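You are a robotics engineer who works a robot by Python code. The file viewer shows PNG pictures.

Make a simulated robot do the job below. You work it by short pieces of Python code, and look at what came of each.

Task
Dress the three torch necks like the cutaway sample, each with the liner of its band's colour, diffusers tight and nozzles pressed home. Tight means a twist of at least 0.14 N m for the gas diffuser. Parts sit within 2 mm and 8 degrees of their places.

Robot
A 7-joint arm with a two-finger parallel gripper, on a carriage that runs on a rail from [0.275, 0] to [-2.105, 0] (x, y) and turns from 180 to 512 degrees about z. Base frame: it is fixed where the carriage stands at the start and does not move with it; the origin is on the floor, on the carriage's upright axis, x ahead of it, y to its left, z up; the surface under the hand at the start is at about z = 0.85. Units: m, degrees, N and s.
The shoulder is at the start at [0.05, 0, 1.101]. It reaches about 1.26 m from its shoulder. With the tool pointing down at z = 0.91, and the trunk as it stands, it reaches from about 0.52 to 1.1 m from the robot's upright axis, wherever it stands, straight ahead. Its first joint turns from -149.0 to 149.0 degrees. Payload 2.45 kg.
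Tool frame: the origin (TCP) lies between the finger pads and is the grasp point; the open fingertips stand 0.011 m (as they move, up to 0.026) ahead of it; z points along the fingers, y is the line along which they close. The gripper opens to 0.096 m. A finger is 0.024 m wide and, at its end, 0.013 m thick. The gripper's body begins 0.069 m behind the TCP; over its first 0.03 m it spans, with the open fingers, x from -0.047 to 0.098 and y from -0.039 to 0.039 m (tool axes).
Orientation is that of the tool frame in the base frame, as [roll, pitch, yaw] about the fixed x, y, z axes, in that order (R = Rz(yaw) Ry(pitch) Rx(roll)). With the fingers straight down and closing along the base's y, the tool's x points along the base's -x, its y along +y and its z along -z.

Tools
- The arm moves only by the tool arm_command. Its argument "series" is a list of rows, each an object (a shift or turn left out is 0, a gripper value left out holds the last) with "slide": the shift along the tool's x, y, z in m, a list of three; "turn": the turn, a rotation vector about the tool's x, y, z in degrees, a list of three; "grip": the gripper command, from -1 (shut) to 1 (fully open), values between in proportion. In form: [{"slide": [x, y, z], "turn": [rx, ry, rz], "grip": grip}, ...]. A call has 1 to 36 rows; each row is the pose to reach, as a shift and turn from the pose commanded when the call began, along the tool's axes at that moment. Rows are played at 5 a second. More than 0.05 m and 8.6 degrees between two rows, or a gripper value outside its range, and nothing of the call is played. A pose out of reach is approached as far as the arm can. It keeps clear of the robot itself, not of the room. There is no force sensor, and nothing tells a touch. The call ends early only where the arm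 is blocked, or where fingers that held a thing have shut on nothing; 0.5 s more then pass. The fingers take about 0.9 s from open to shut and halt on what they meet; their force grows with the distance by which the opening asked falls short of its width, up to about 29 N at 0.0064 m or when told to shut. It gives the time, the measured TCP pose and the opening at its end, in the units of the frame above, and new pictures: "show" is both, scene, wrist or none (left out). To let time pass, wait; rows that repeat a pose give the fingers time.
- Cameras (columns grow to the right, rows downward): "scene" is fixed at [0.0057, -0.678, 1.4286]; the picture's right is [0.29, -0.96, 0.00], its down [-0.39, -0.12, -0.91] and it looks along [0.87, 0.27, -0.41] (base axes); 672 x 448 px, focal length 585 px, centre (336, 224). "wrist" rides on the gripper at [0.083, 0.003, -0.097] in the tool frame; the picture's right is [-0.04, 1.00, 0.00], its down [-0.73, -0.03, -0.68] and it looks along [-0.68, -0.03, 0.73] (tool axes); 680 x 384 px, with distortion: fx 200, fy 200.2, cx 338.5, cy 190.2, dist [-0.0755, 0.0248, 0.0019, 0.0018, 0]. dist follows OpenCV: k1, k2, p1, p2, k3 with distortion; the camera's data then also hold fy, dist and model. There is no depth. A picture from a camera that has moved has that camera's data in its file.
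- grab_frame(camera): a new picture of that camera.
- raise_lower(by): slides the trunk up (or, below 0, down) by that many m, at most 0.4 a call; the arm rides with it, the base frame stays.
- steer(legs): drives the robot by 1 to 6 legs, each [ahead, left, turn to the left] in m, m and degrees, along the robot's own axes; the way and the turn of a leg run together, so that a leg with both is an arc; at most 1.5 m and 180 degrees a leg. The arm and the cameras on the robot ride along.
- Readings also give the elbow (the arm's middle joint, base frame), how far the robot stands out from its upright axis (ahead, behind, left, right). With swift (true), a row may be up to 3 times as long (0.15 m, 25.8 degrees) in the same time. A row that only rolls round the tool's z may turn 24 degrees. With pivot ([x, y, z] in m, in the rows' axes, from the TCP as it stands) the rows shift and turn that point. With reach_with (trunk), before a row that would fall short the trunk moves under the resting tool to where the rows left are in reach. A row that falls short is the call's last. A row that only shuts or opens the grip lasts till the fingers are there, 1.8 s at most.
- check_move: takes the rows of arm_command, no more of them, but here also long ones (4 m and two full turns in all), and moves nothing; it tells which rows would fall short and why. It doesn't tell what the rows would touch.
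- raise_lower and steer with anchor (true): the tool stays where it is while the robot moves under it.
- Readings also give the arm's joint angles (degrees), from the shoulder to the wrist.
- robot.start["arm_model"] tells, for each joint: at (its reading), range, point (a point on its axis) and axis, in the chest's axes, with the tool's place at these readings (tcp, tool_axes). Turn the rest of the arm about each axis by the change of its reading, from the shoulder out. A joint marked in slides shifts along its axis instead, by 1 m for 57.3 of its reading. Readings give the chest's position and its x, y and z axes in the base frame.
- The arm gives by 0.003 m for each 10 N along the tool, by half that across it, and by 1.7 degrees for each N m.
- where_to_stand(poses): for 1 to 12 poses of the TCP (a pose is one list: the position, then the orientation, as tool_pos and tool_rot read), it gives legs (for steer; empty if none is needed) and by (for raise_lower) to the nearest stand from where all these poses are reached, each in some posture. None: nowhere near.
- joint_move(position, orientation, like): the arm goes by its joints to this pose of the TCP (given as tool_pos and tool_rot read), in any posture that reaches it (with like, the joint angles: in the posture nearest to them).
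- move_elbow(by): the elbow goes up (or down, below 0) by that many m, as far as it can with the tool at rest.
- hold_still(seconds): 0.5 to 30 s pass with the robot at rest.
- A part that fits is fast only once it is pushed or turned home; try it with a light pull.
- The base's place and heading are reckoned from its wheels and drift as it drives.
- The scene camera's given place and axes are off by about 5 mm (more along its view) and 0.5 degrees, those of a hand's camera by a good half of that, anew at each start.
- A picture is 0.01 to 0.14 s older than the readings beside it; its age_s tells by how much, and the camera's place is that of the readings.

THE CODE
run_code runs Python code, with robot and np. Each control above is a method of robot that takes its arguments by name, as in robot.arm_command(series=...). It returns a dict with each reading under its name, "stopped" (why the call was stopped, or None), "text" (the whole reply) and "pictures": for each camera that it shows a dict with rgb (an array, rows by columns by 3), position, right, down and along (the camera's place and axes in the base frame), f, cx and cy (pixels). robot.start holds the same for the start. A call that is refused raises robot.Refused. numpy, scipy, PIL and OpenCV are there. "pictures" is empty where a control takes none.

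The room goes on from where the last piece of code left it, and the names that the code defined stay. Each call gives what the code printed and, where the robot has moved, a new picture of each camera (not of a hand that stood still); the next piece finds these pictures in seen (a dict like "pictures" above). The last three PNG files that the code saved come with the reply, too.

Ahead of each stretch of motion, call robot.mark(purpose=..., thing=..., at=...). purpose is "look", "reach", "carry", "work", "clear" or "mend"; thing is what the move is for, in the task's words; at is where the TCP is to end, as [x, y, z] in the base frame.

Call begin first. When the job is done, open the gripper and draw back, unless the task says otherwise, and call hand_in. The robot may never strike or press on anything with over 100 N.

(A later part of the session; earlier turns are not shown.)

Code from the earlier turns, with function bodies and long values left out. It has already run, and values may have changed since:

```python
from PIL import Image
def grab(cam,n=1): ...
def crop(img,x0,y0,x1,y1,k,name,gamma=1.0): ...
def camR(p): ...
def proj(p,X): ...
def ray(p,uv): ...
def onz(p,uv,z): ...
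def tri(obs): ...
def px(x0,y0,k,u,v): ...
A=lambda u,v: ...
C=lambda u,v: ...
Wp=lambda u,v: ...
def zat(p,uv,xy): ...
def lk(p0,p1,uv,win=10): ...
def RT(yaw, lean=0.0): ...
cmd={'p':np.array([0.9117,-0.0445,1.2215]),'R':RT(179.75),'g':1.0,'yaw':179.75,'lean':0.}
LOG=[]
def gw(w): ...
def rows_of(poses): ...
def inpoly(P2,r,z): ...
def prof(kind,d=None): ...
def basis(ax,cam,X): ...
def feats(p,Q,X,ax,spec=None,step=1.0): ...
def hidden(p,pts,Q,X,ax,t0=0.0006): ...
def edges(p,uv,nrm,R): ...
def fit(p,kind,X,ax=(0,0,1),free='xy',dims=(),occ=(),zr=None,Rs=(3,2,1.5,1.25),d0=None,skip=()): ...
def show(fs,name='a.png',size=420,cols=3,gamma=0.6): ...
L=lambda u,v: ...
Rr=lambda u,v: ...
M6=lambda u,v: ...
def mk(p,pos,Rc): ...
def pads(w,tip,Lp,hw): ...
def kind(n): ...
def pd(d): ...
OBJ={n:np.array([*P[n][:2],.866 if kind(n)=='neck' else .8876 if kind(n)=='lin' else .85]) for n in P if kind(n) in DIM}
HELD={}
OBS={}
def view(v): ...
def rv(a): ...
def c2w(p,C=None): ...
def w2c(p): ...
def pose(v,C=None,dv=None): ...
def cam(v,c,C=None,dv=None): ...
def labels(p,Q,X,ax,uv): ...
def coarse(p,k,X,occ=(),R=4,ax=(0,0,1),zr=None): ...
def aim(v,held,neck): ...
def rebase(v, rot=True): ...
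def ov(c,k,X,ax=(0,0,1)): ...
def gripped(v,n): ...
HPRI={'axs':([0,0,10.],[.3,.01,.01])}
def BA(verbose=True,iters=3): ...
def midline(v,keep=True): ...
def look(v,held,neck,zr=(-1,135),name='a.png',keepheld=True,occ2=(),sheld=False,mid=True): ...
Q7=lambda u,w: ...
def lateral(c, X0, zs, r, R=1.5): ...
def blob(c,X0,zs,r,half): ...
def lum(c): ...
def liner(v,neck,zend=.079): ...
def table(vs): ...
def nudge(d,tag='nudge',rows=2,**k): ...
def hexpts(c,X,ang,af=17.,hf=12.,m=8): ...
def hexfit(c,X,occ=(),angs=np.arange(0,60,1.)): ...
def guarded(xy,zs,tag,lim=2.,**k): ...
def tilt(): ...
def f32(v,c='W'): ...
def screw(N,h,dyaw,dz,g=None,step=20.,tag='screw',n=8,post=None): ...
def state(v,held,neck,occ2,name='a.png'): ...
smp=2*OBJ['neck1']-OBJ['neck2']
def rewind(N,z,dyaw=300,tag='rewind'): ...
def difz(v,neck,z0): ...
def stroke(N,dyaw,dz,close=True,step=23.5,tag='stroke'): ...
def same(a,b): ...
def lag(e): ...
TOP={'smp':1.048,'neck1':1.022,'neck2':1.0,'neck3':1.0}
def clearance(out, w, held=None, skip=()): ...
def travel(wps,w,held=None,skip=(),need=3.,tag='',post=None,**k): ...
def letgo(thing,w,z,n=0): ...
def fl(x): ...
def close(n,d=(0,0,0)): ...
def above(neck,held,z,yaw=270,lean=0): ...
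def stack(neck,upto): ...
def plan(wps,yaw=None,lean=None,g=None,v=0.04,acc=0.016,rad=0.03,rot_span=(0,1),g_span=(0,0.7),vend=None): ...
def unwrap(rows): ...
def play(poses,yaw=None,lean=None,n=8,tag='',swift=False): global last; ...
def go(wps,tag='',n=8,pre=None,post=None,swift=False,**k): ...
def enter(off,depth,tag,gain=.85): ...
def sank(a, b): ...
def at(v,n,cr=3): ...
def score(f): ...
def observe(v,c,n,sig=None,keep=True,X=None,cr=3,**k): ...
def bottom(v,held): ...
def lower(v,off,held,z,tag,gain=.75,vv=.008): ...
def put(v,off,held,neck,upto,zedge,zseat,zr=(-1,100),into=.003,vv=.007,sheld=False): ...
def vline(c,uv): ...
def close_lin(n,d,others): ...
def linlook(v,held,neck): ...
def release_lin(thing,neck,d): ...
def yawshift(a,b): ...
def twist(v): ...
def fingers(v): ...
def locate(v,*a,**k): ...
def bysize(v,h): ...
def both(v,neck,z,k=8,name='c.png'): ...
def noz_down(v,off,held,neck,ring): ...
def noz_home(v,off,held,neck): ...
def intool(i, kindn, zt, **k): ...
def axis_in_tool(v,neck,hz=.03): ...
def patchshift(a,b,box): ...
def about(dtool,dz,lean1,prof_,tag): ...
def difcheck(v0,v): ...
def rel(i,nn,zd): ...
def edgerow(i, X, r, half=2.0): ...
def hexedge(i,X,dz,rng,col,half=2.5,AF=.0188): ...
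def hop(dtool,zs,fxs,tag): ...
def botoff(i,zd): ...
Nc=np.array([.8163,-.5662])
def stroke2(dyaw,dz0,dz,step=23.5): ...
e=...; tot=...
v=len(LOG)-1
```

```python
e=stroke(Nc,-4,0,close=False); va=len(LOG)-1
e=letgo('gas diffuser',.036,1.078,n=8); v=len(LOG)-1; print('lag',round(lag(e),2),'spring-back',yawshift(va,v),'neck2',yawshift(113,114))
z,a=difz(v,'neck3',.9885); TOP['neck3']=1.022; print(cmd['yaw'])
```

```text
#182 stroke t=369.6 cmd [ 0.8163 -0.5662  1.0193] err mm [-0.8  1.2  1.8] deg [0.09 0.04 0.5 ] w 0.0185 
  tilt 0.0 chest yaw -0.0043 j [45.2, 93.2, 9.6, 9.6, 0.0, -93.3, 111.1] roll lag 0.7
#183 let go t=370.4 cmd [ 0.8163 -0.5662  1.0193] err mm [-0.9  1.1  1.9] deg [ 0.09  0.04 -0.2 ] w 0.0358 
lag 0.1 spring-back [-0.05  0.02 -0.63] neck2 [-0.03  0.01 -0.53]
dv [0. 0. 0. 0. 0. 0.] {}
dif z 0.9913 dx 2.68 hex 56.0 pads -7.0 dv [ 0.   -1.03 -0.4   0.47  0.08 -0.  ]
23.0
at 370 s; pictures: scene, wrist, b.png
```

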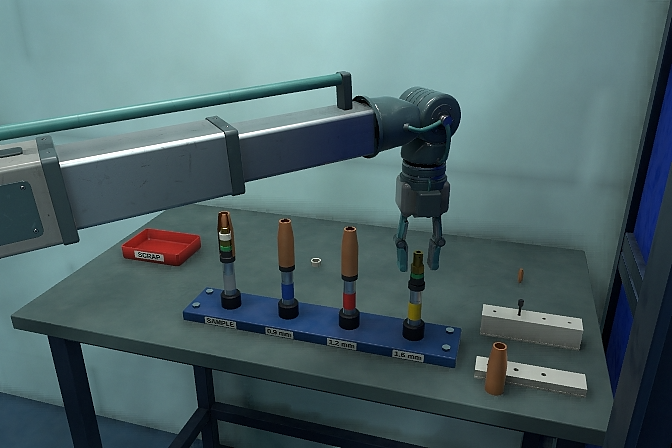

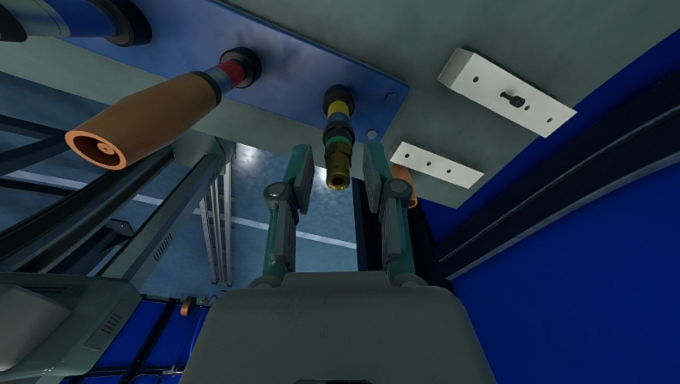

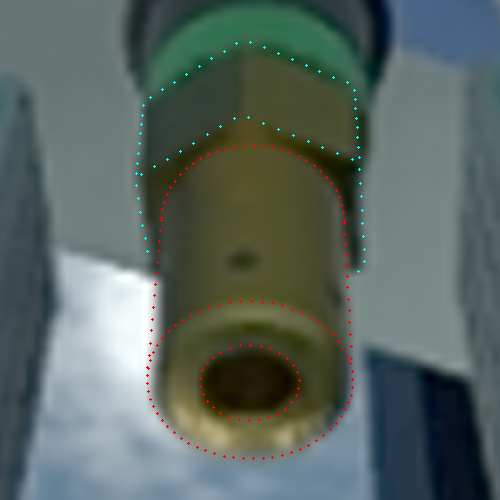

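```python
for k in [k for k in OBS if k[0]==v]: OBS.pop(k)
BA(False,2)
n='wht2'; G=np.array([*OBJ[n][:2],.8805])+[.0003,-.0002,0]
robot.mark(purpose='reach',thing='white ring',at=fl(G))
v=travel([[*cmd['p'][:2],1.078],[.96,-.42,1.04],[*G[:2],.95],G],.036,skip=('neck3',n),rad=[.022,.06,.04],yaw=90,rot_span=(.1,.8),tag='to wht2')
d=at(v,n)
f=fit(cam(v,'S'),'dif',[*OBJ['neck3'][:2],.989],free='yz'); print('dif z',f['X']); show([[f]],'b.png',size=300)
```

```text
18 rows, gaps [(20.8, 'neck3', 'finger'), (31.0, 'neck2', 'finger'), (49.8, 'wht2', 'finger'), (99.4, 'neck1', 'link')]
#184 to wht2 t=374.4 cmd [ 1.0397 -0.3214  0.8805] err mm [-0.8 -0.9  0.8] deg [-0.2 -0.1 -0.3] w 0.0358 
dv [-0.26 -0.9   0.6  -0.01  0.    0.  ] {'wht2': [-0.0, 0.03]}
part in tool [ 1.34  0.1  31.06] world [  0.07   1.29 -31.07]
dif z [ 0.8162 -0.5659  0.9886]
at 374 s; pictures: scene, wrist, a.png, b.png
```

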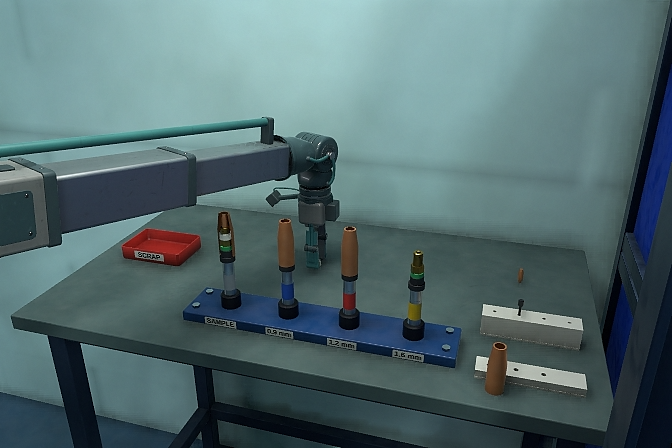

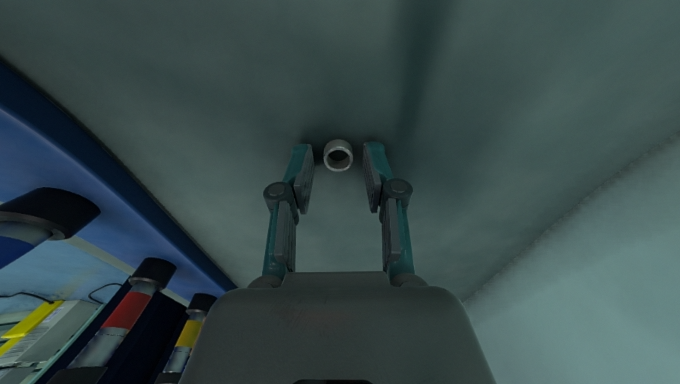

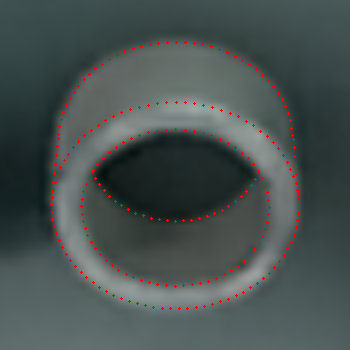

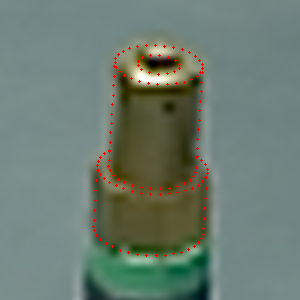

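```python
e=close(n,(0.0,1.0,-1.0)); v=len(LOG)-1; h=n+'h'; print(bysize(v,h), sank(v-1,v))
for i in range(115,123):
    e_=LOG[i]; print(i,e_['tag'],np.round((e_['cp']-[*OBJ['neck2'][:2],0])*1e3,1),e_['w'])
```

```text
#185 grip wht2 t=375.3 cmd [ 1.0397 -0.3204  0.8795] err mm [-0.2 -0.7  0.3] deg [-0.2 -0.1  0.2] w 0.0212 
dv [0. 0. 0. 0. 0. 0.] {}
wht2h [ 0.83 -0.06 29.41] rms 0.32
[ 1.1  -0.07 28.99] [-1.8 -1.5  1. ]
115 pre wht1 [136.9 329.6 880.5] 0.0356
116 grip wht1 [136.9 329.6 880.5] 0.0205
117 wht hover n2 [  -0.    -0.9 1054.4] 0.0205
118 enter [  -0.5   -1.1 1047.4] 0.0205
119 seat [  -0.4   -1.1 1029.4] 0.0205
120 let go [  -0.4   -1.1 1029.4] 0.0307
121 pre tip2 [  92.2 -150.5  887. ] 0.0217
122 centre [  90.3 -150.5  887. ] 0.0217
at 375 s; pictures: scene, wrist, b.png
```

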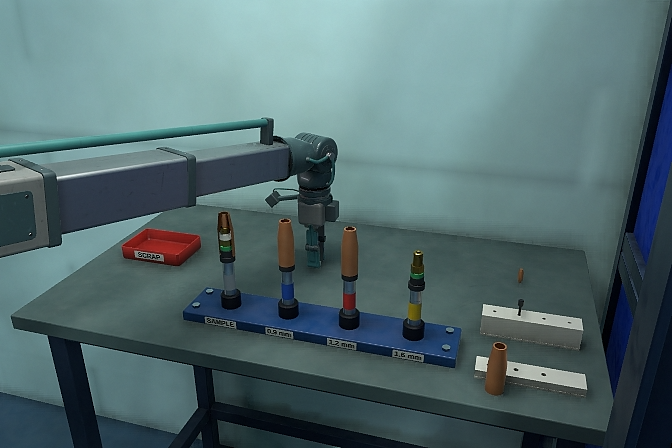

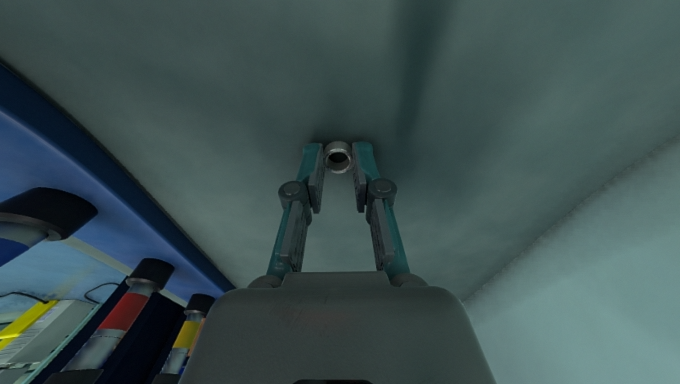

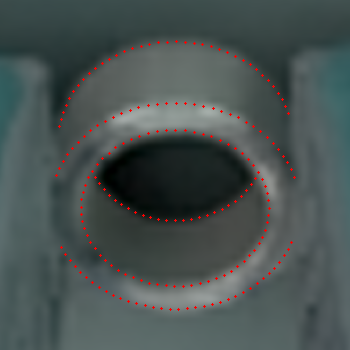

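```python
print('wht1 by size',bysize(116,'wht1h'),bysize(117,'wht1h'),HELD['wht1h']*1e3)
HPRI[h]=([.95,0,29.3],[.3,.2,.45]); BA(False,2)
P=above('neck3',h,1.024,yaw=90)+[-.0003,.0003,0]
robot.mark(purpose='carry',thing='white ring',at=fl([*P[:2],1.001+HELD[h][2]]))
v=travel([[*cmd['p'][:2],.96],[.885,-.515,1.075],[*P[:2],1.075],P],.0212,held=h,skip=('neck3',),rad=[.05,.04,.012],tag='wht2 to neck3')
off=look(v,h,'neck3',occ2=stack('neck3',3),zr=(-1,100)); print(bysize(v,h))
def resid(i,nn):
    N=OBJ[nn]; tp,R=pose(i); R0=RT(np.degrees(np.arctan2(R[1,0],R[0,0])))
    return dict(base=edgerow(i,N,.0178),band=edgerow(i,[*N[:2],.96],.0135),grn=edgerow(i,[*N[:2],.9815],.0103))
print(resid(v,'neck3'),'earlier at this yaw',resid(147,'neck3'),resid(148,'neck3'))
for i in (117,118,119): tp,R=pose(i); print(i,resid(i,'neck2'),np.round((tp+R@HELD['wht1h']-OBJ['neck2'])*1e3,2))
```

```text
wht1 by size [ 1.37 -0.03 28.94] [ 1.32  0.03 29.1 ] [ 1.0636 -0.0066 29.5183]
16 rows, gaps [(20.0, 'neck3', 'held'), (48.1, 'neck2', 'finger'), (101.2, 'neck1', 'body'), (133.5, 'smp', 'camera')]
#186 wht2 to neck3 t=379.0 cmd [ 0.8163 -0.5669  1.0533] err mm [-0.8  0.9  0.3] deg [-0.2 -0.1  0.2] w 0.0212 
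dv [ 0.31 -0.11  0.38 -0.06 -0.11  0.01] {'tip3': [0.0, 0.34]}
dv [ 0.64 -0.94  0.3  -0.05 -0.12  0.07] held [ 0.94 -0.04 29.31] bottom z 1.0244 OFF mm [ 0.75 -0.84] wrist only [ 0.77 -0.87] tilt 0.0
[ 0.97 -0.02 29.32]
{'base': 0.36, 'band': -0.31, 'grn': 0.3} earlier at this yaw {'base': 0.15, 'band': -0.38, 'grn': -1.81} {'base': 0.13, 'band': -0.42, 'grn': -1.91}
117 {'base': 0.24, 'band': 0.18, 'grn': 0.35} [  0.68   0.41 155.17]
118 {'base': 0.25, 'band': 0.11, 'grn': 0.48} [ -0.24   0.11 148.38]
119 {'base': -0.13, 'band': -0.15, 'grn': -0.26} [ -0.33  -0.3  131.16]
at 379 s; pictures: scene, wrist, a.png
```

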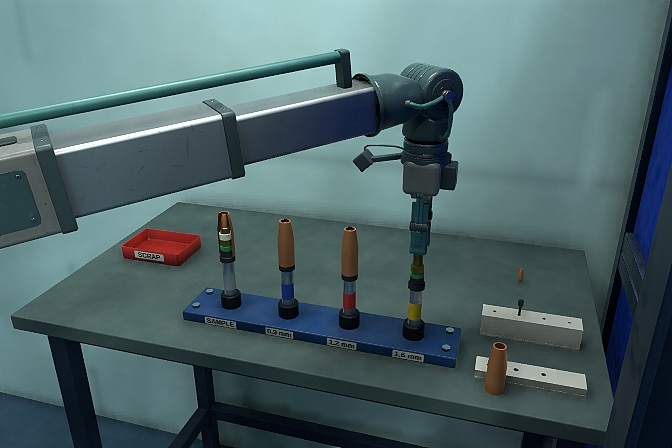

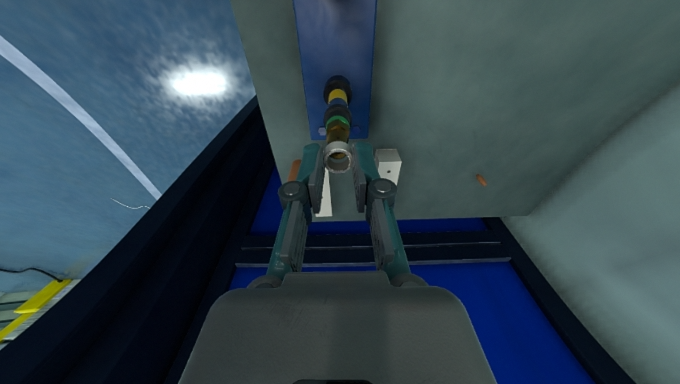

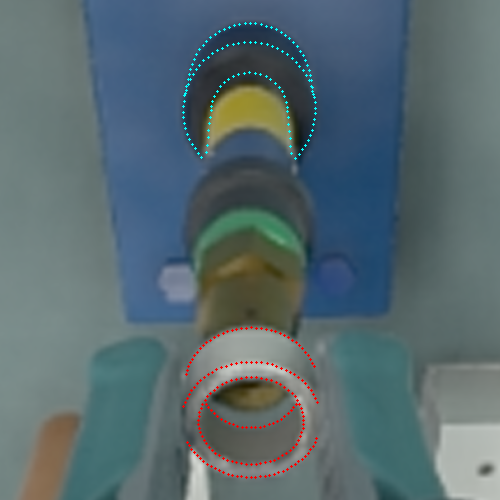

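```python
v,off,ok=put(v,off*[.85,.9],h,'neck3',3,1.0212,1.0012,into=.003); print(ok)
```

```text
#187 enter t=380.2 cmd [ 0.8157 -0.5663  1.0471] err mm [-1.5  0.3  2.2] deg [-0.2 -0.1  0.2] w 0.0212 
  load 0.0
  sank 5.7 of 6.2
dv [ 0.56  0.06  0.48 -0.05 -0.16  0.08] {'tip3': [0.01, 0.43]}
dv [ 1.06 -0.57  0.37 -0.05 -0.17  0.1 ] held [ 0.94 -0.04 29.31] bottom z 1.0183 OFF mm [0.68 0.14] wrist only [0.71 0.14] tilt 0.0
#188 seat t=381.5 cmd [ 0.8154 -0.5663  1.0286] err mm [-0.8  0.5  2.3] deg [-0.2 -0.2  0.2] w 0.0212 
dv [ 0.62 -0.02  0.64 -0.08 -0.19  0.07] {'tip3': [0.01, 0.56]}
dv [ 0.74 -0.31  0.74 -0.11 -0.18  0.11] held [ 0.94 -0.04 29.31] bottom z 1.0002 OFF mm [0.03 0.27] wrist only [0.08 0.32] tilt 1.4
True
at 382 s; pictures: scene, wrist, a.png
```

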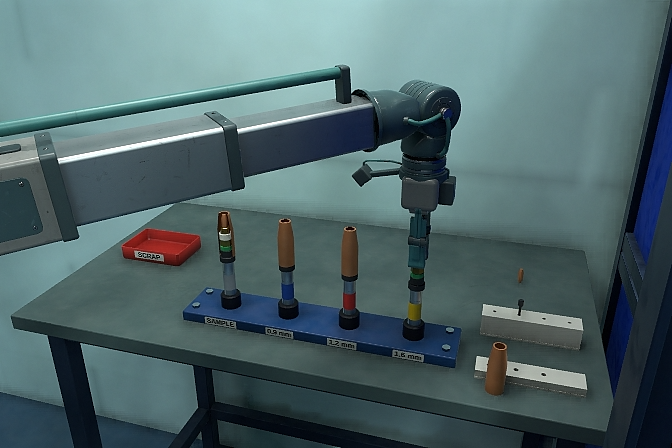

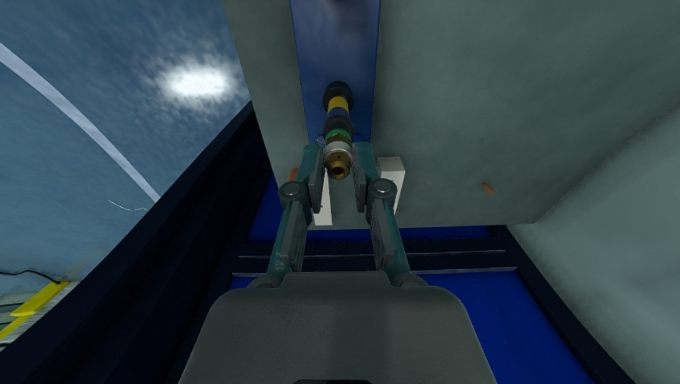

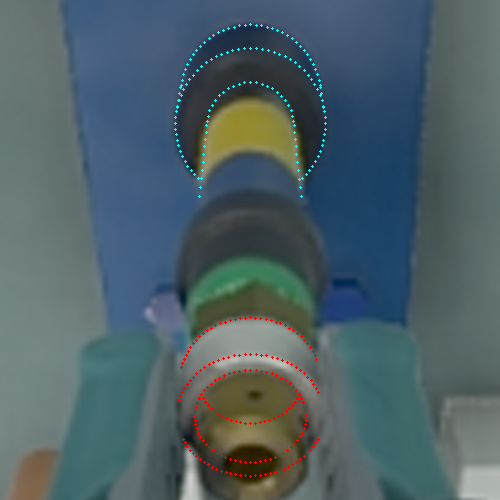

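```python
print(prof('tip')*1e3, OBJ['tip3'])
n='tip3'; HT=np.array([.0065,0,.0384]); G=OBJ[n]-RT(138.4,-18)@HT+[.0003,-.0002,-.0004]; print(G)
wps=[[*cmd['p'][:2],1.08],[.96,-.645,1.05],G+[-.008,.007,.06],G]; kw=dict(rad=[.022,.06,.03],yaw=138.4,lean=-18,rot_span=(.12,.8))
out,_,_=plan(wps,**kw); print(len(out),clearance(out,.031,None,('neck3',)))
print(robot.check_move(series=unwrap(rows_of(out)))['text'])
for dd in ([.003,-.003,0],[.003,.003,-.002],[-.003,-.003,-.002]):
    print(robot.check_move(series=unwrap(rows_of(out+[(out[-1][0]+dd,out[-1][1],None)])))['text'])
print([round(float(np.linalg.norm(p-R[:,2]*.2166-[.26,0,1.194])),3) for p,R,g in out])
```

```text
[[ 0.    0.  ]
 [ 2.8   0.  ]
 [ 2.8   6.7 ]
 [ 4.95  6.7 ]
 [ 4.95 20.6 ]
 [ 2.85 29.6 ]
 [ 0.   29.6 ]] [ 1.0852 -0.734   0.8497]
[ 1.0812 -0.7304  0.8878]
16 [(10.5, 'tip3', 'finger'), (20.8, 'neck3', 'finger'), (60.0, 'block', 'camera'), (60.6, 'neck2', 'camera')]
every row is in reach
every row is in reach
every row is in reach
every row is in reach
[0.795, 0.797, 0.804, 0.82, 0.846, 0.875, 0.899, 0.919, 0.938, 0.958, 0.981, 1.008, 1.026, 1.032, 1.036, 1.037]
at 382 s; pictures: scene, wrist
```

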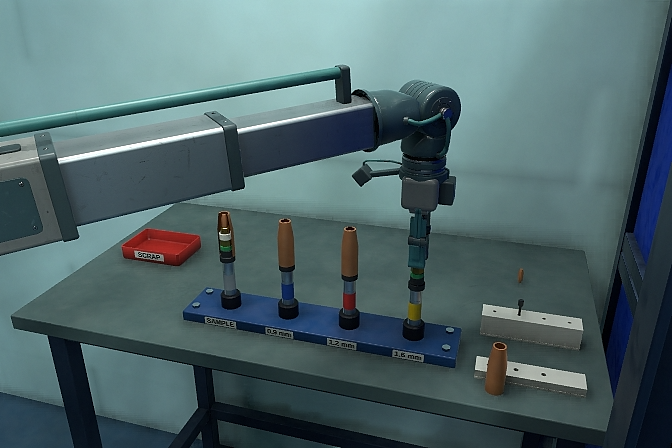

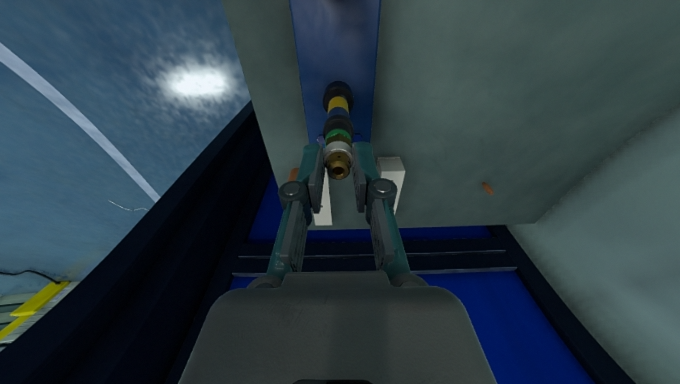

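```python
letgo('white ring',.031,1.08)
HT=np.array([.0063,0,.0377]); G=OBJ[n]-RT(138.4,-18)@HT+[.0003,-.0002,-.0004]
robot.mark(purpose='reach',thing='contact tip',at=fl(G))
wps=[[*cmd['p'][:2],1.08],[.96,-.645,1.05],G+[-.008,.007,.06],G]
v=travel(wps,.022,skip=('neck3',),g=gw(.022),g_span=(.3,.7),tag='to tip3',**kw)
d=at(v,n)
f=fit(cam(v,'S'),'wht',[*OBJ['neck3'][:2],1.001],free='yz',occ=[('dif',[*OBJ['neck3'][:2],.989])]); print('ring z',f['X']); 
u,w_=proj(cam(v,'S'),OBJ[n]+[0,0,.015]).astype(int); u2,w2=proj(cam(v,'S'),[*OBJ['neck3'][:2],1.0]).astype(int)
Image.fromarray(np.hstack([crop(LOG[v]['W']['rgb'],308,120,368,190,8,None,0.6),crop(LOG[v]['S']['rgb'],u-30,w_-40,u+30,w_+30,8,None,0.7),crop(LOG[v]['S']['rgb'],u2-20,w2-35,u2+20,w2+35,8,None,0.7)])).save('b.png')
```

```text
#189 let go t=382.3 cmd [ 0.8154 -0.5663  1.0286] err mm [0.1 1.8 2. ] deg [-0.2 -0.2  0.2] w 0.0312 
16 rows, gaps [(6.0, 'tip3', 'finger'), (20.9, 'neck3', 'finger'), (59.6, 'block', 'camera'), (60.6, 'neck2', 'camera')]
#190 to tip3 t=386.0 cmd [ 1.0813 -0.7304  0.8871] err mm [ 0.6 -0.2  1.9] deg [-0.07  0.06 -0.13] w 0.0222 
dv [-0.01 -0.21  0.17 -0.   -0.   -0.  ] {'tip3': [-0.0, 0.06]}
part in tool [ 6.82  0.37 37.44] world [  4.02  -3.15 -37.71]
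ring z [ 0.8162 -0.5659  1.0004]
at 386 s; pictures: scene, wrist, a.png, b.png
```

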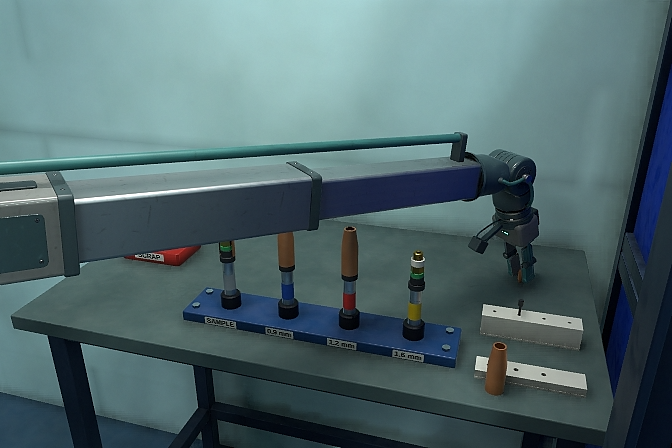

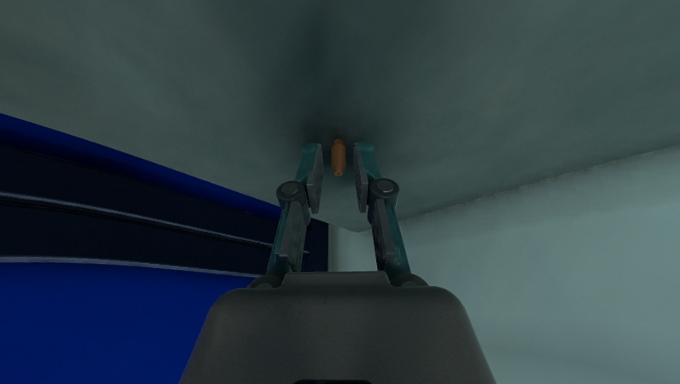

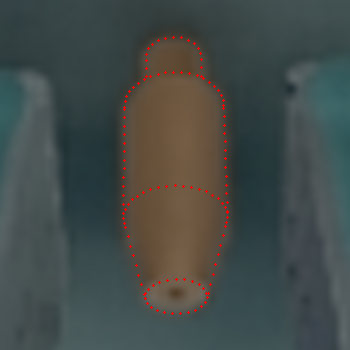

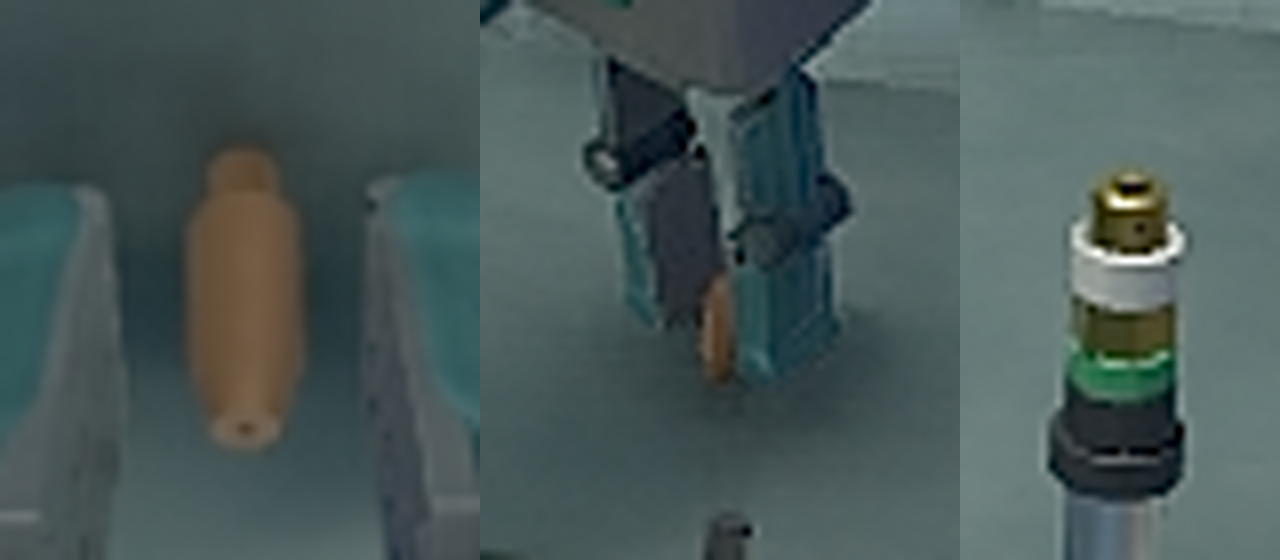

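```python
e=close(n); v=len(LOG)-1; h=n+'h'
tp,R=pose(v); f=fit(cam(v,'W'),'tip',tp+R@HELD[h],free='xyab',occ=[fingers(v)],Rs=(1.5,1.25,1)); print(np.round(R.T@(f['X']-tp)*1e3,2),np.round(RT(cmd['yaw']).T@f['ax']*57.3,1))
Image.fromarray(np.hstack([crop(LOG[v-1]['W']['rgb'],318,130,358,185,12,None,0.6),crop(LOG[v]['W']['rgb'],318,130,358,185,12,None,0.6)])).save('a.png')
```

```text
#191 grip tip3 t=386.8 cmd [ 1.0813 -0.7304  0.8871] err mm [ 0.6 -0.3  1.9] deg [-0.07  0.06 -0.13] w 0.0101 
dv [0. 0. 0. 0. 0. 0.] {}
tip3h [ 7.16 -0.05 37.1 ] rms 0.34
[ 6.89  0.09 37.19] [  1.2  -0.5 -57.3]
at 387 s; pictures: scene, wrist, b.png, a.png
```

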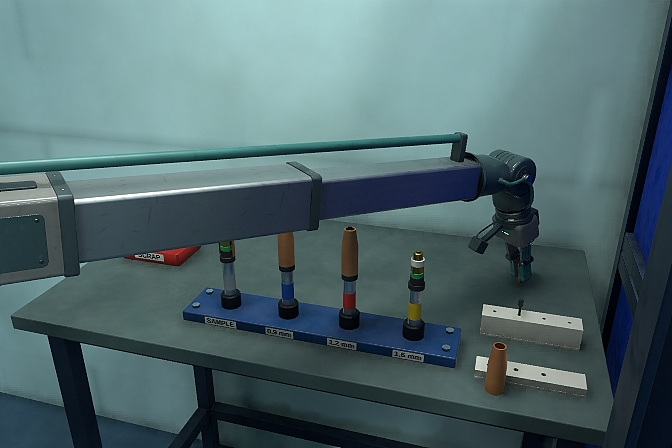

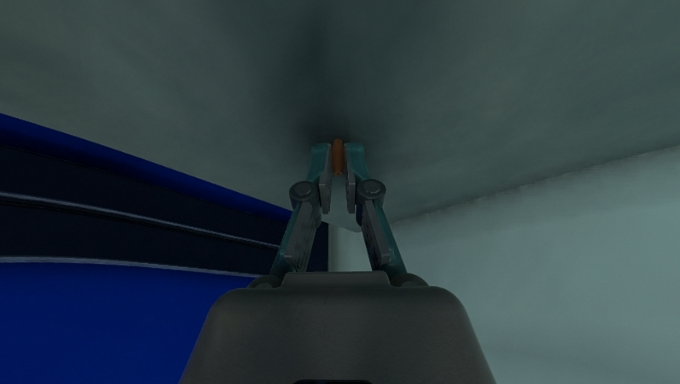

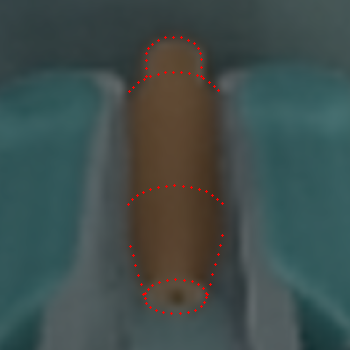

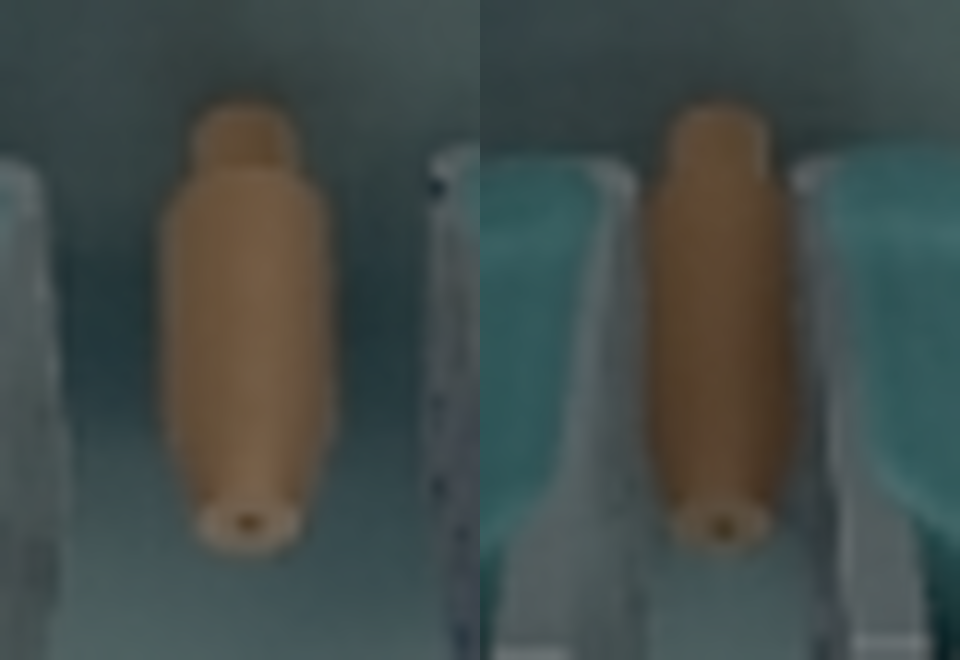

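```python
P=above('neck3',h,1.0242,yaw=90,lean=-18)+[-.0005,.0003,0]
robot.mark(purpose='carry',thing='contact tip',at=fl(P-[0,0,.010]))
v=travel([cmd['p']+[-.003,.003,.075],[.89,-.606,1.082],[*P[:2],1.082],P],.0101,held=h,skip=('neck3',),rad=[.045,.04,.012],yaw=90,rot_span=(.1,.85),tag='tip3 to neck3')
off=look(v,h,'neck3',occ2=stack('neck3',4),zr=(-1,100)); print(resid(v,'neck3'))
LOG[v]['S']=grab('scene',12)
def tipview(v):
    u,w_=proj(cam(v,'S'),[*OBJ['neck3'][:2],1.021]).astype(int)
    Image.fromarray(np.hstack([crop(LOG[v]['W']['rgb'],320,112,356,157,16,None,0.7),crop(LOG[v]['S']['rgb'],u-18,w_-25,u+18,w_+20,16,None,0.6)])).save('b.png')
tipview(v)
```

```text
15 rows, gaps [(12.1, 'neck3', 'held'), (58.6, 'neck2', 'camera'), (60.7, 'block', 'camera'), (73.9, 'neck1', 'camera')]
#192 tip3 to neck3 t=390.2 cmd [ 0.816  -0.5613  1.0617] err mm [-2.1  0.3  1.3] deg [-0.2  -0.28 -0.11] w 0.0101 
dv [ 0.06 -0.29  0.29 -0.06  0.01  0.02] {'noz3': [0.0, 0.03]}
dv [ 0.35 -0.28  0.42 -0.08 -0.05 -0.1 ] held [ 7.1  -0.04 37.13] bottom z 1.0248 OFF mm [ 0.24 -0.28] wrist only [ 0.26 -0.39] tilt -0.7
code141:8: RuntimeWarning: invalid value encountered in scalar divide
  return round(float((w*ds).sum()/w.sum()),2)
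{'base': nan, 'band': 0.19, 'grn': 0.92}
at 390 s; pictures: scene, wrist, a.png, b.png
```

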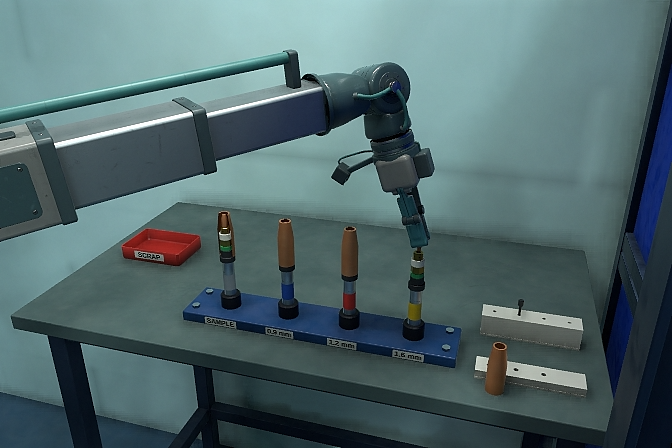

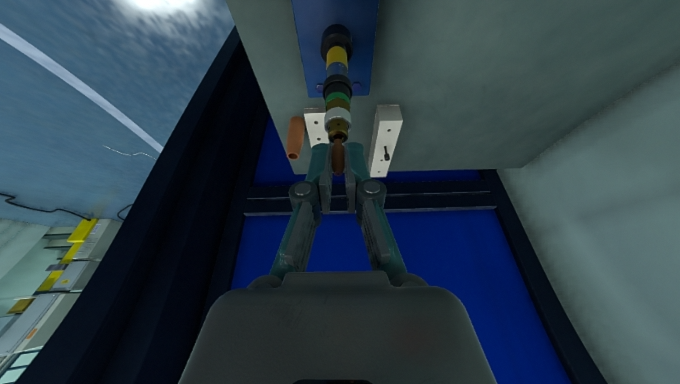

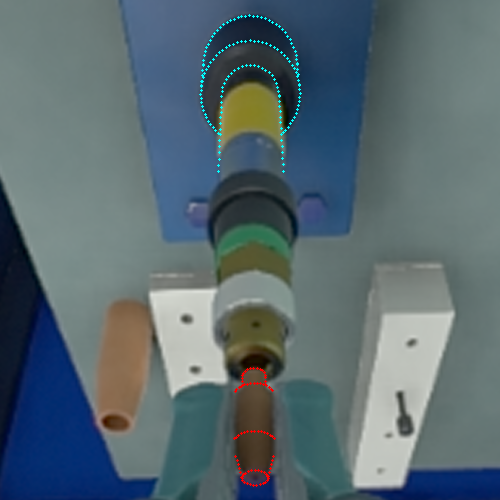

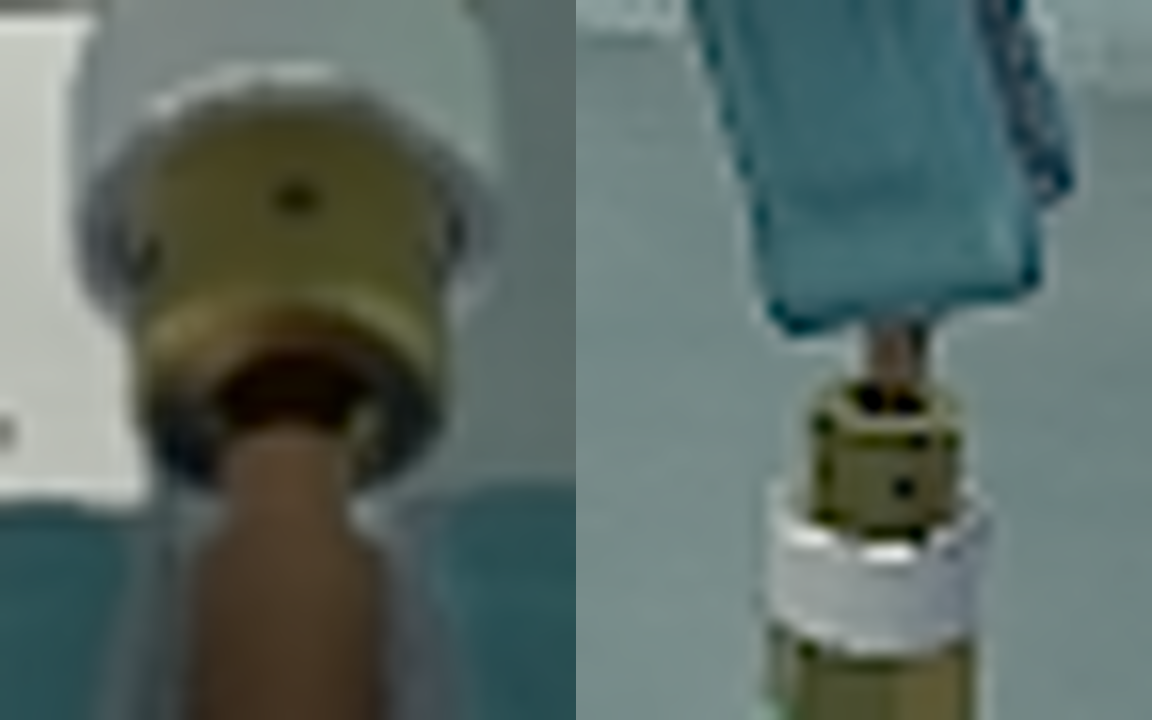

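```python
v0=v; v=enter(np.array([-.0001,-.0005]),bottom(v,h)-1.0180,'tip enter'); print(sank(v0,v))
off=look(v,h,'neck3',occ2=stack('neck3',4),zr=(-1,100),keepheld=False); tipview(v)
tp,R=pose(v); f=fit(cam(v,'W'),'tip',tp+R@HELD[h],free='xyab',occ=[fingers(v)],zr=(6,30),Rs=(1.5,1.25,1)); print(np.round(R.T@(f['X']-tp)*1e3,2),np.round(RT(cmd['yaw']).T@f['ax']*57.3,1))
```

```text
#193 tip enter t=391.4 cmd [ 0.8161 -0.5609  1.0549] err mm [-1.3  0.1  2.7] deg [-0.1  -0.19 -0.04] w 0.0101 
  load 0.7
[5.6 5.8 5.8]
dv [ 0.37 -0.48  0.4  -0.09 -0.02  0.06] {'noz3': [0.01, 0.03]}
dv [ 0.65 -0.43  0.51 -0.08 -0.03 -0.01] held [ 7.08 -0.04 37.17] bottom z 1.0181 OFF mm [ 0.65 -0.05] wrist only [ 0.76 -0.05] tilt 0.7
[ 6.12 -0.01 37.48] [  2.7   0.1 -57.3]
at 391 s; pictures: scene, wrist, a.png, b.png
```

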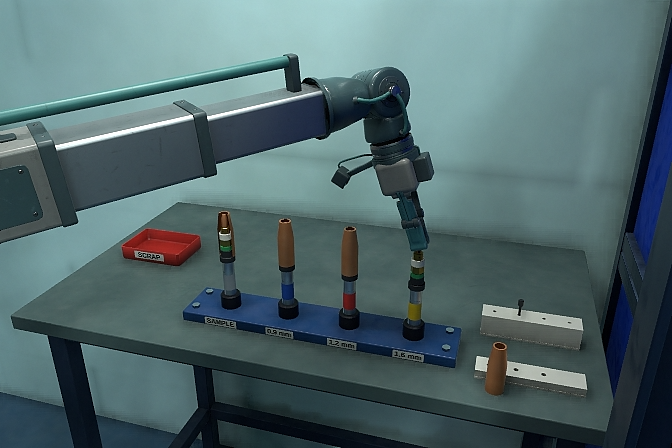

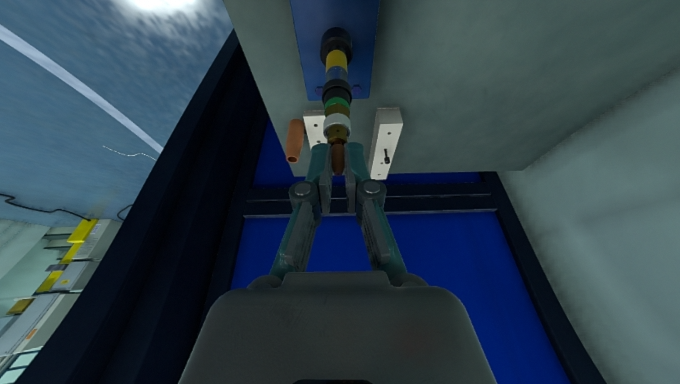

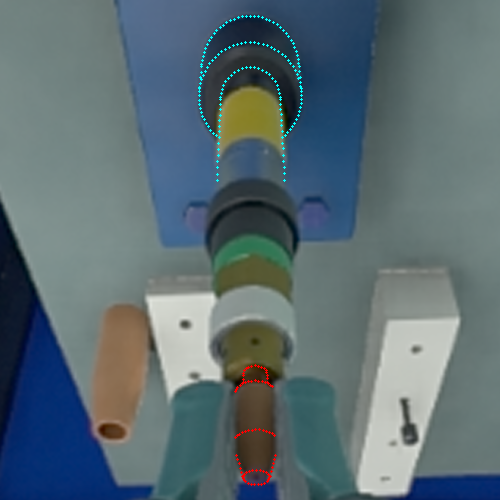

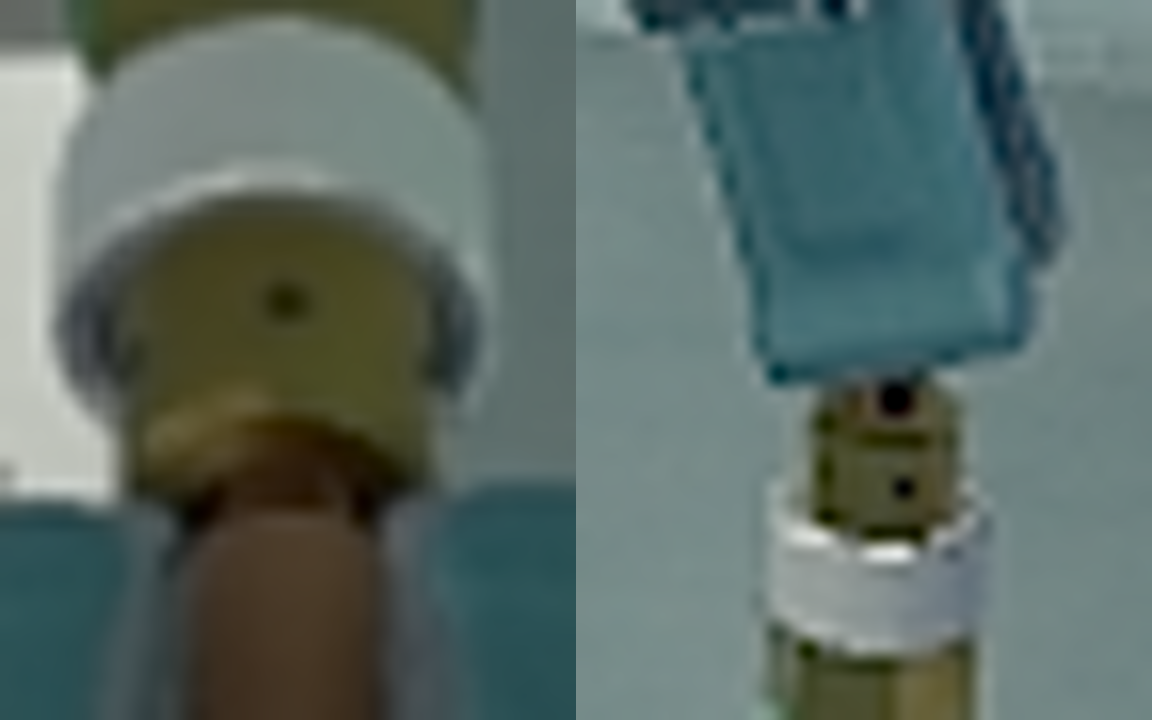

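```python
v0=v; go([cmd['p']+[-.0004,0,-.0053]],acc=.003,v=.003,tag='tip seat'); v=len(LOG)-1; print(sank(v0,v))
off=look(v,h,'neck3',occ2=stack('neck3',4),zr=(-1,100),keepheld=False); tipview(v)
for k in [k for k in OBS if k[0]==v]: OBS.pop(k)
print(patchshift(192,v,(334,170,343,178)))
```

```text
#194 tip seat t=392.4 cmd [ 0.8157 -0.5609  1.0496] err mm [0.4 0.5 4.1] deg [-0.1  -0.29 -0.01] w 0.0101 
[4.6 4.2 4.2]
dv [ 0.49 -0.71  0.63 -0.14 -0.02  0.09] {'noz3': [0.01, 0.05]}
dv [ 1.14 -0.62  0.86 -0.1  -0.03 -0.08] held [ 7.04 -0.04 37.22] bottom z 1.0131 OFF mm [ 0.78 -0.3 ] wrist only [ 0.88 -0.88] tilt 4.2
(np.float64(0.6851405708888936), np.float64(1.3999999999999995))
at 392 s; pictures: scene, wrist, a.png, b.png
```

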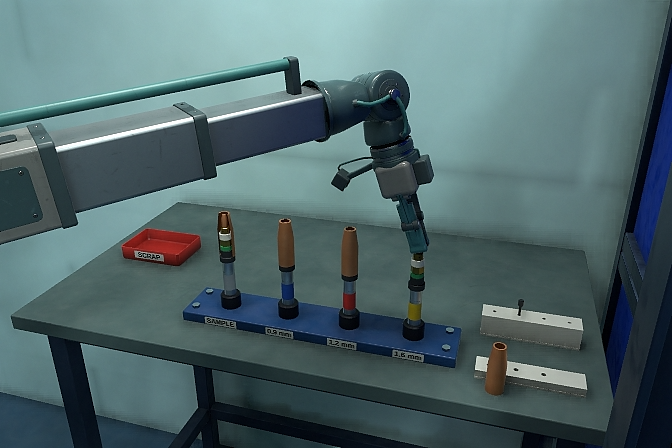

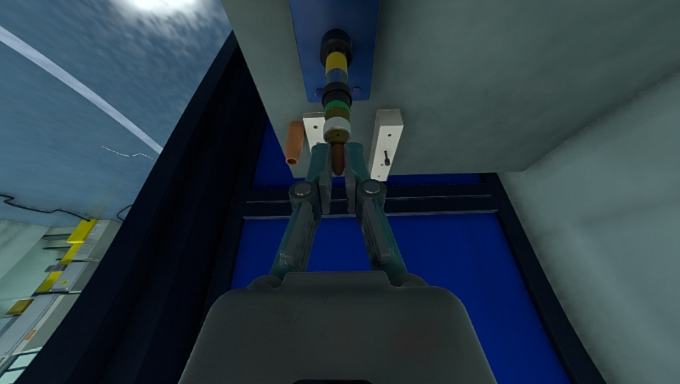

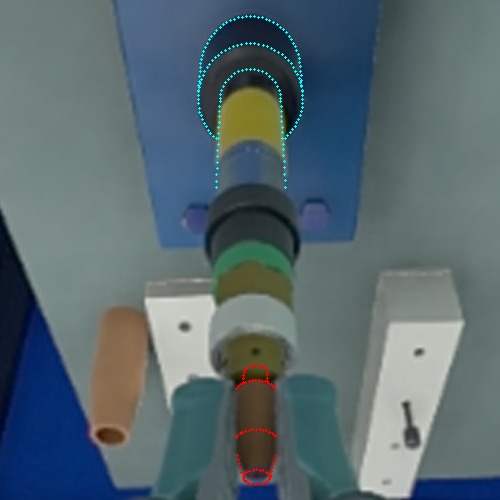

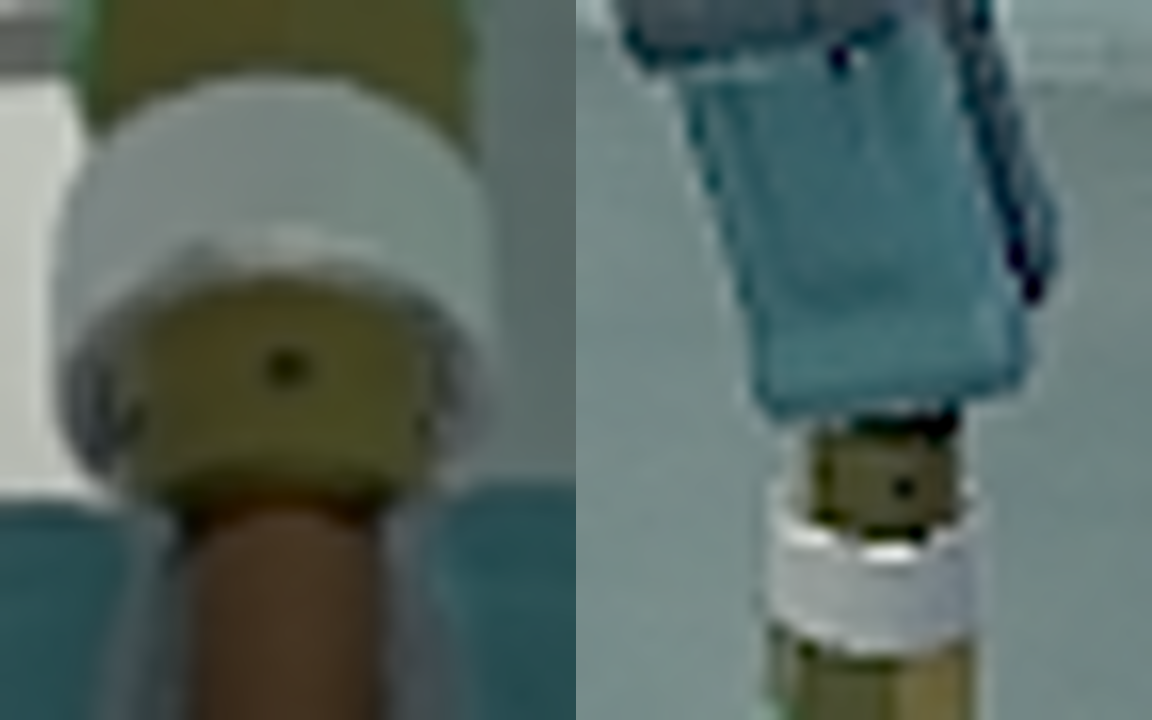

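```python
for i in range(126,138):
    e_=LOG[i]; yw=np.degrees(np.arctan2(e_['cR'][1,0],e_['cR'][0,0])); print(i,e_['tag'],np.round(e_['cp'],4),round(yw,1),e_['w'])
Image.fromarray(np.hstack([crop(LOG[v]['S']['rgb'],465,335,595,405,6,None,0.8),crop(LOG[183]['W']['rgb'],380,130,500,200,6,None,0.8)])).save('a.png')
```

```text
126 seat [ 0.8159 -0.4564  1.0497] 90.0 0.0098
127 let go [ 0.8159 -0.4564  1.0497] 90.0 0.0259
128 pre noz2 [ 0.7335 -0.6443  0.8995] 90.0 0.0428
129 grip noz2 [ 0.7335 -0.6435  0.8988] 90.0 0.0269
130 noz over n2 [ 0.8159 -0.4559  1.1007] 90.0 0.0269
131 noz near [ 0.815  -0.4554  1.0631] 90.0 0.0269
132 enter [ 0.8151 -0.4563  1.057 ] 90.0 0.0269
133 noz down [ 0.8155 -0.4559  1.0337] 90.0 0.0269
134 enter [ 0.8153 -0.4556  1.0262] 90.0 0.0269
135 noz home [ 0.8156 -0.4558  1.0114] 90.0 0.0269
136 light pull [ 0.8156 -0.4558  1.0224] 90.0 0.0269
137 let go [ 0.8156 -0.4558  1.0224] 90.0 0.0424
at 392 s; pictures: a.png
```

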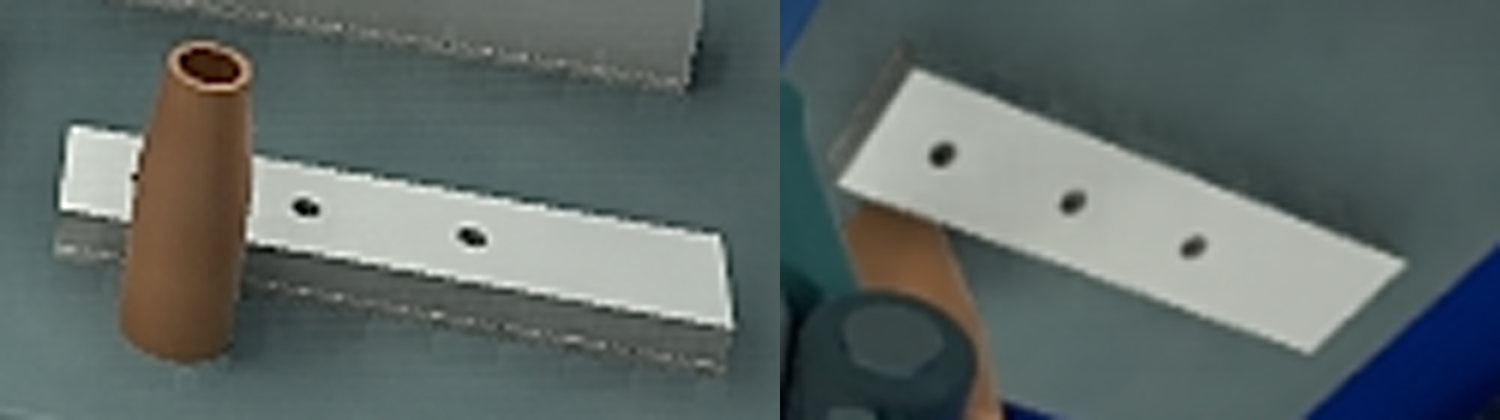

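```python
cS=cam(v,'S'); 
def onz(c,uv,z):
    r=ray(c,uv); o=np.array(c['position']); return o+r*(z-o[2])/r[2]
b1=onz(cS,(465+57/6-.5,335+255/6-.5),.8499); b2=onz(cS,(465+724/6-.5,335+372/6-.5),.8499); print(b1,b2)
r=ray(cS,(465+60/6-.5,335+210/6-.5)); o=np.array(cS['position']); print('top',o+r*(b1[0]-o[0])/r[0])
TOP['neck3']=1.045
n='noz3'; G=np.array([*OBJ[n][:2],.8992])+[0,.0005,0]; print(G)
wps=[[*cmd['p'][:2],1.10],[.765,-.665,1.06],[*G[:2],.985],G]; kw=dict(rad=[.02,.05,.025],lean=0,rot_span=(.1,.7),g=gw(.043),g_span=(0.0,.7))
out,_,_=plan(wps,**kw); print(len(out),clearance(out,.043,None,()),clearance(out,.026,None,()))
```

```text
[ 0.759  -0.6717  0.8499] [ 0.7608 -0.8312  0.8499]
top [ 0.759  -0.6712  0.8639]
[ 0.7407 -0.7015  0.8992]
14 [(7.0, 'neck3', 'finger'), (7.4, 'noz3', 'finger'), (48.9, 'neck2', 'camera'), (54.5, 'plate', 'finger')] [(0.0, 'neck3', 'finger'), (0.0, 'noz3', 'finger'), (48.9, 'neck2', 'camera'), (55.1, 'plate', 'finger')]
at 392 s; pictures: none, as the robot has not moved
```

```python
robot.mark(purpose='clear',thing='contact tip',at=fl([*cmd['p'][:2],1.10]))
p=cmd['p']+[0,0,.001]; play([(p,cmd['R'],None),(p,cmd['R'],gw(.030))],n=0,tag='let go')
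robot.mark(purpose='reach',thing='nozzle',at=fl(G))
v=travel(wps,.043,tag='to noz3',**kw)
d=at(v,n)
N=OBJ['neck3']; f=fit(cam(v,'S'),'tip',[*N[:2],1.0145],free='yz',zr=(7,30)); print('tip z',f['X'])
u2,w2=proj(cam(v,'S'),[*N[:2],1.0]).astype(int); u1,w1=proj(cam(v,'S'),[*smp[:2],1.0]).astype(int)
Image.fromarray(np.hstack([crop(LOG[v]['S']['rgb'],u2-25,w2-40,u2+25,w2+35,8,None,0.7)])).save('b.png')
```

```text
#195 let go t=393.7 cmd [ 0.8157 -0.5609  1.0506] err mm [-1.4  1.2  1.7] deg [-0.1  -0.29 -0.01] w 0.0297 
14 rows, gaps [(7.0, 'neck3', 'finger'), (7.5, 'noz3', 'finger'), (49.8, 'neck2', 'camera'), (54.5, 'plate', 'finger')]
#196 to noz3 t=397.0 cmd [ 0.7407 -0.7015  0.8992] err mm [-0.1  1.8  3.6] deg [0.1 0.  0.1] w 0.0429 
dv [ 0.71 -0.63  0.49 -0.   -0.    0.  ] {'noz3': [0.0, 0.02]}
part in tool [ 0.36 -0.73 50.44] world [ -0.77   0.3  -50.44]
tip z [ 0.8161 -0.5659  1.0149]
at 397 s; pictures: scene, wrist, a.png, b.png
```

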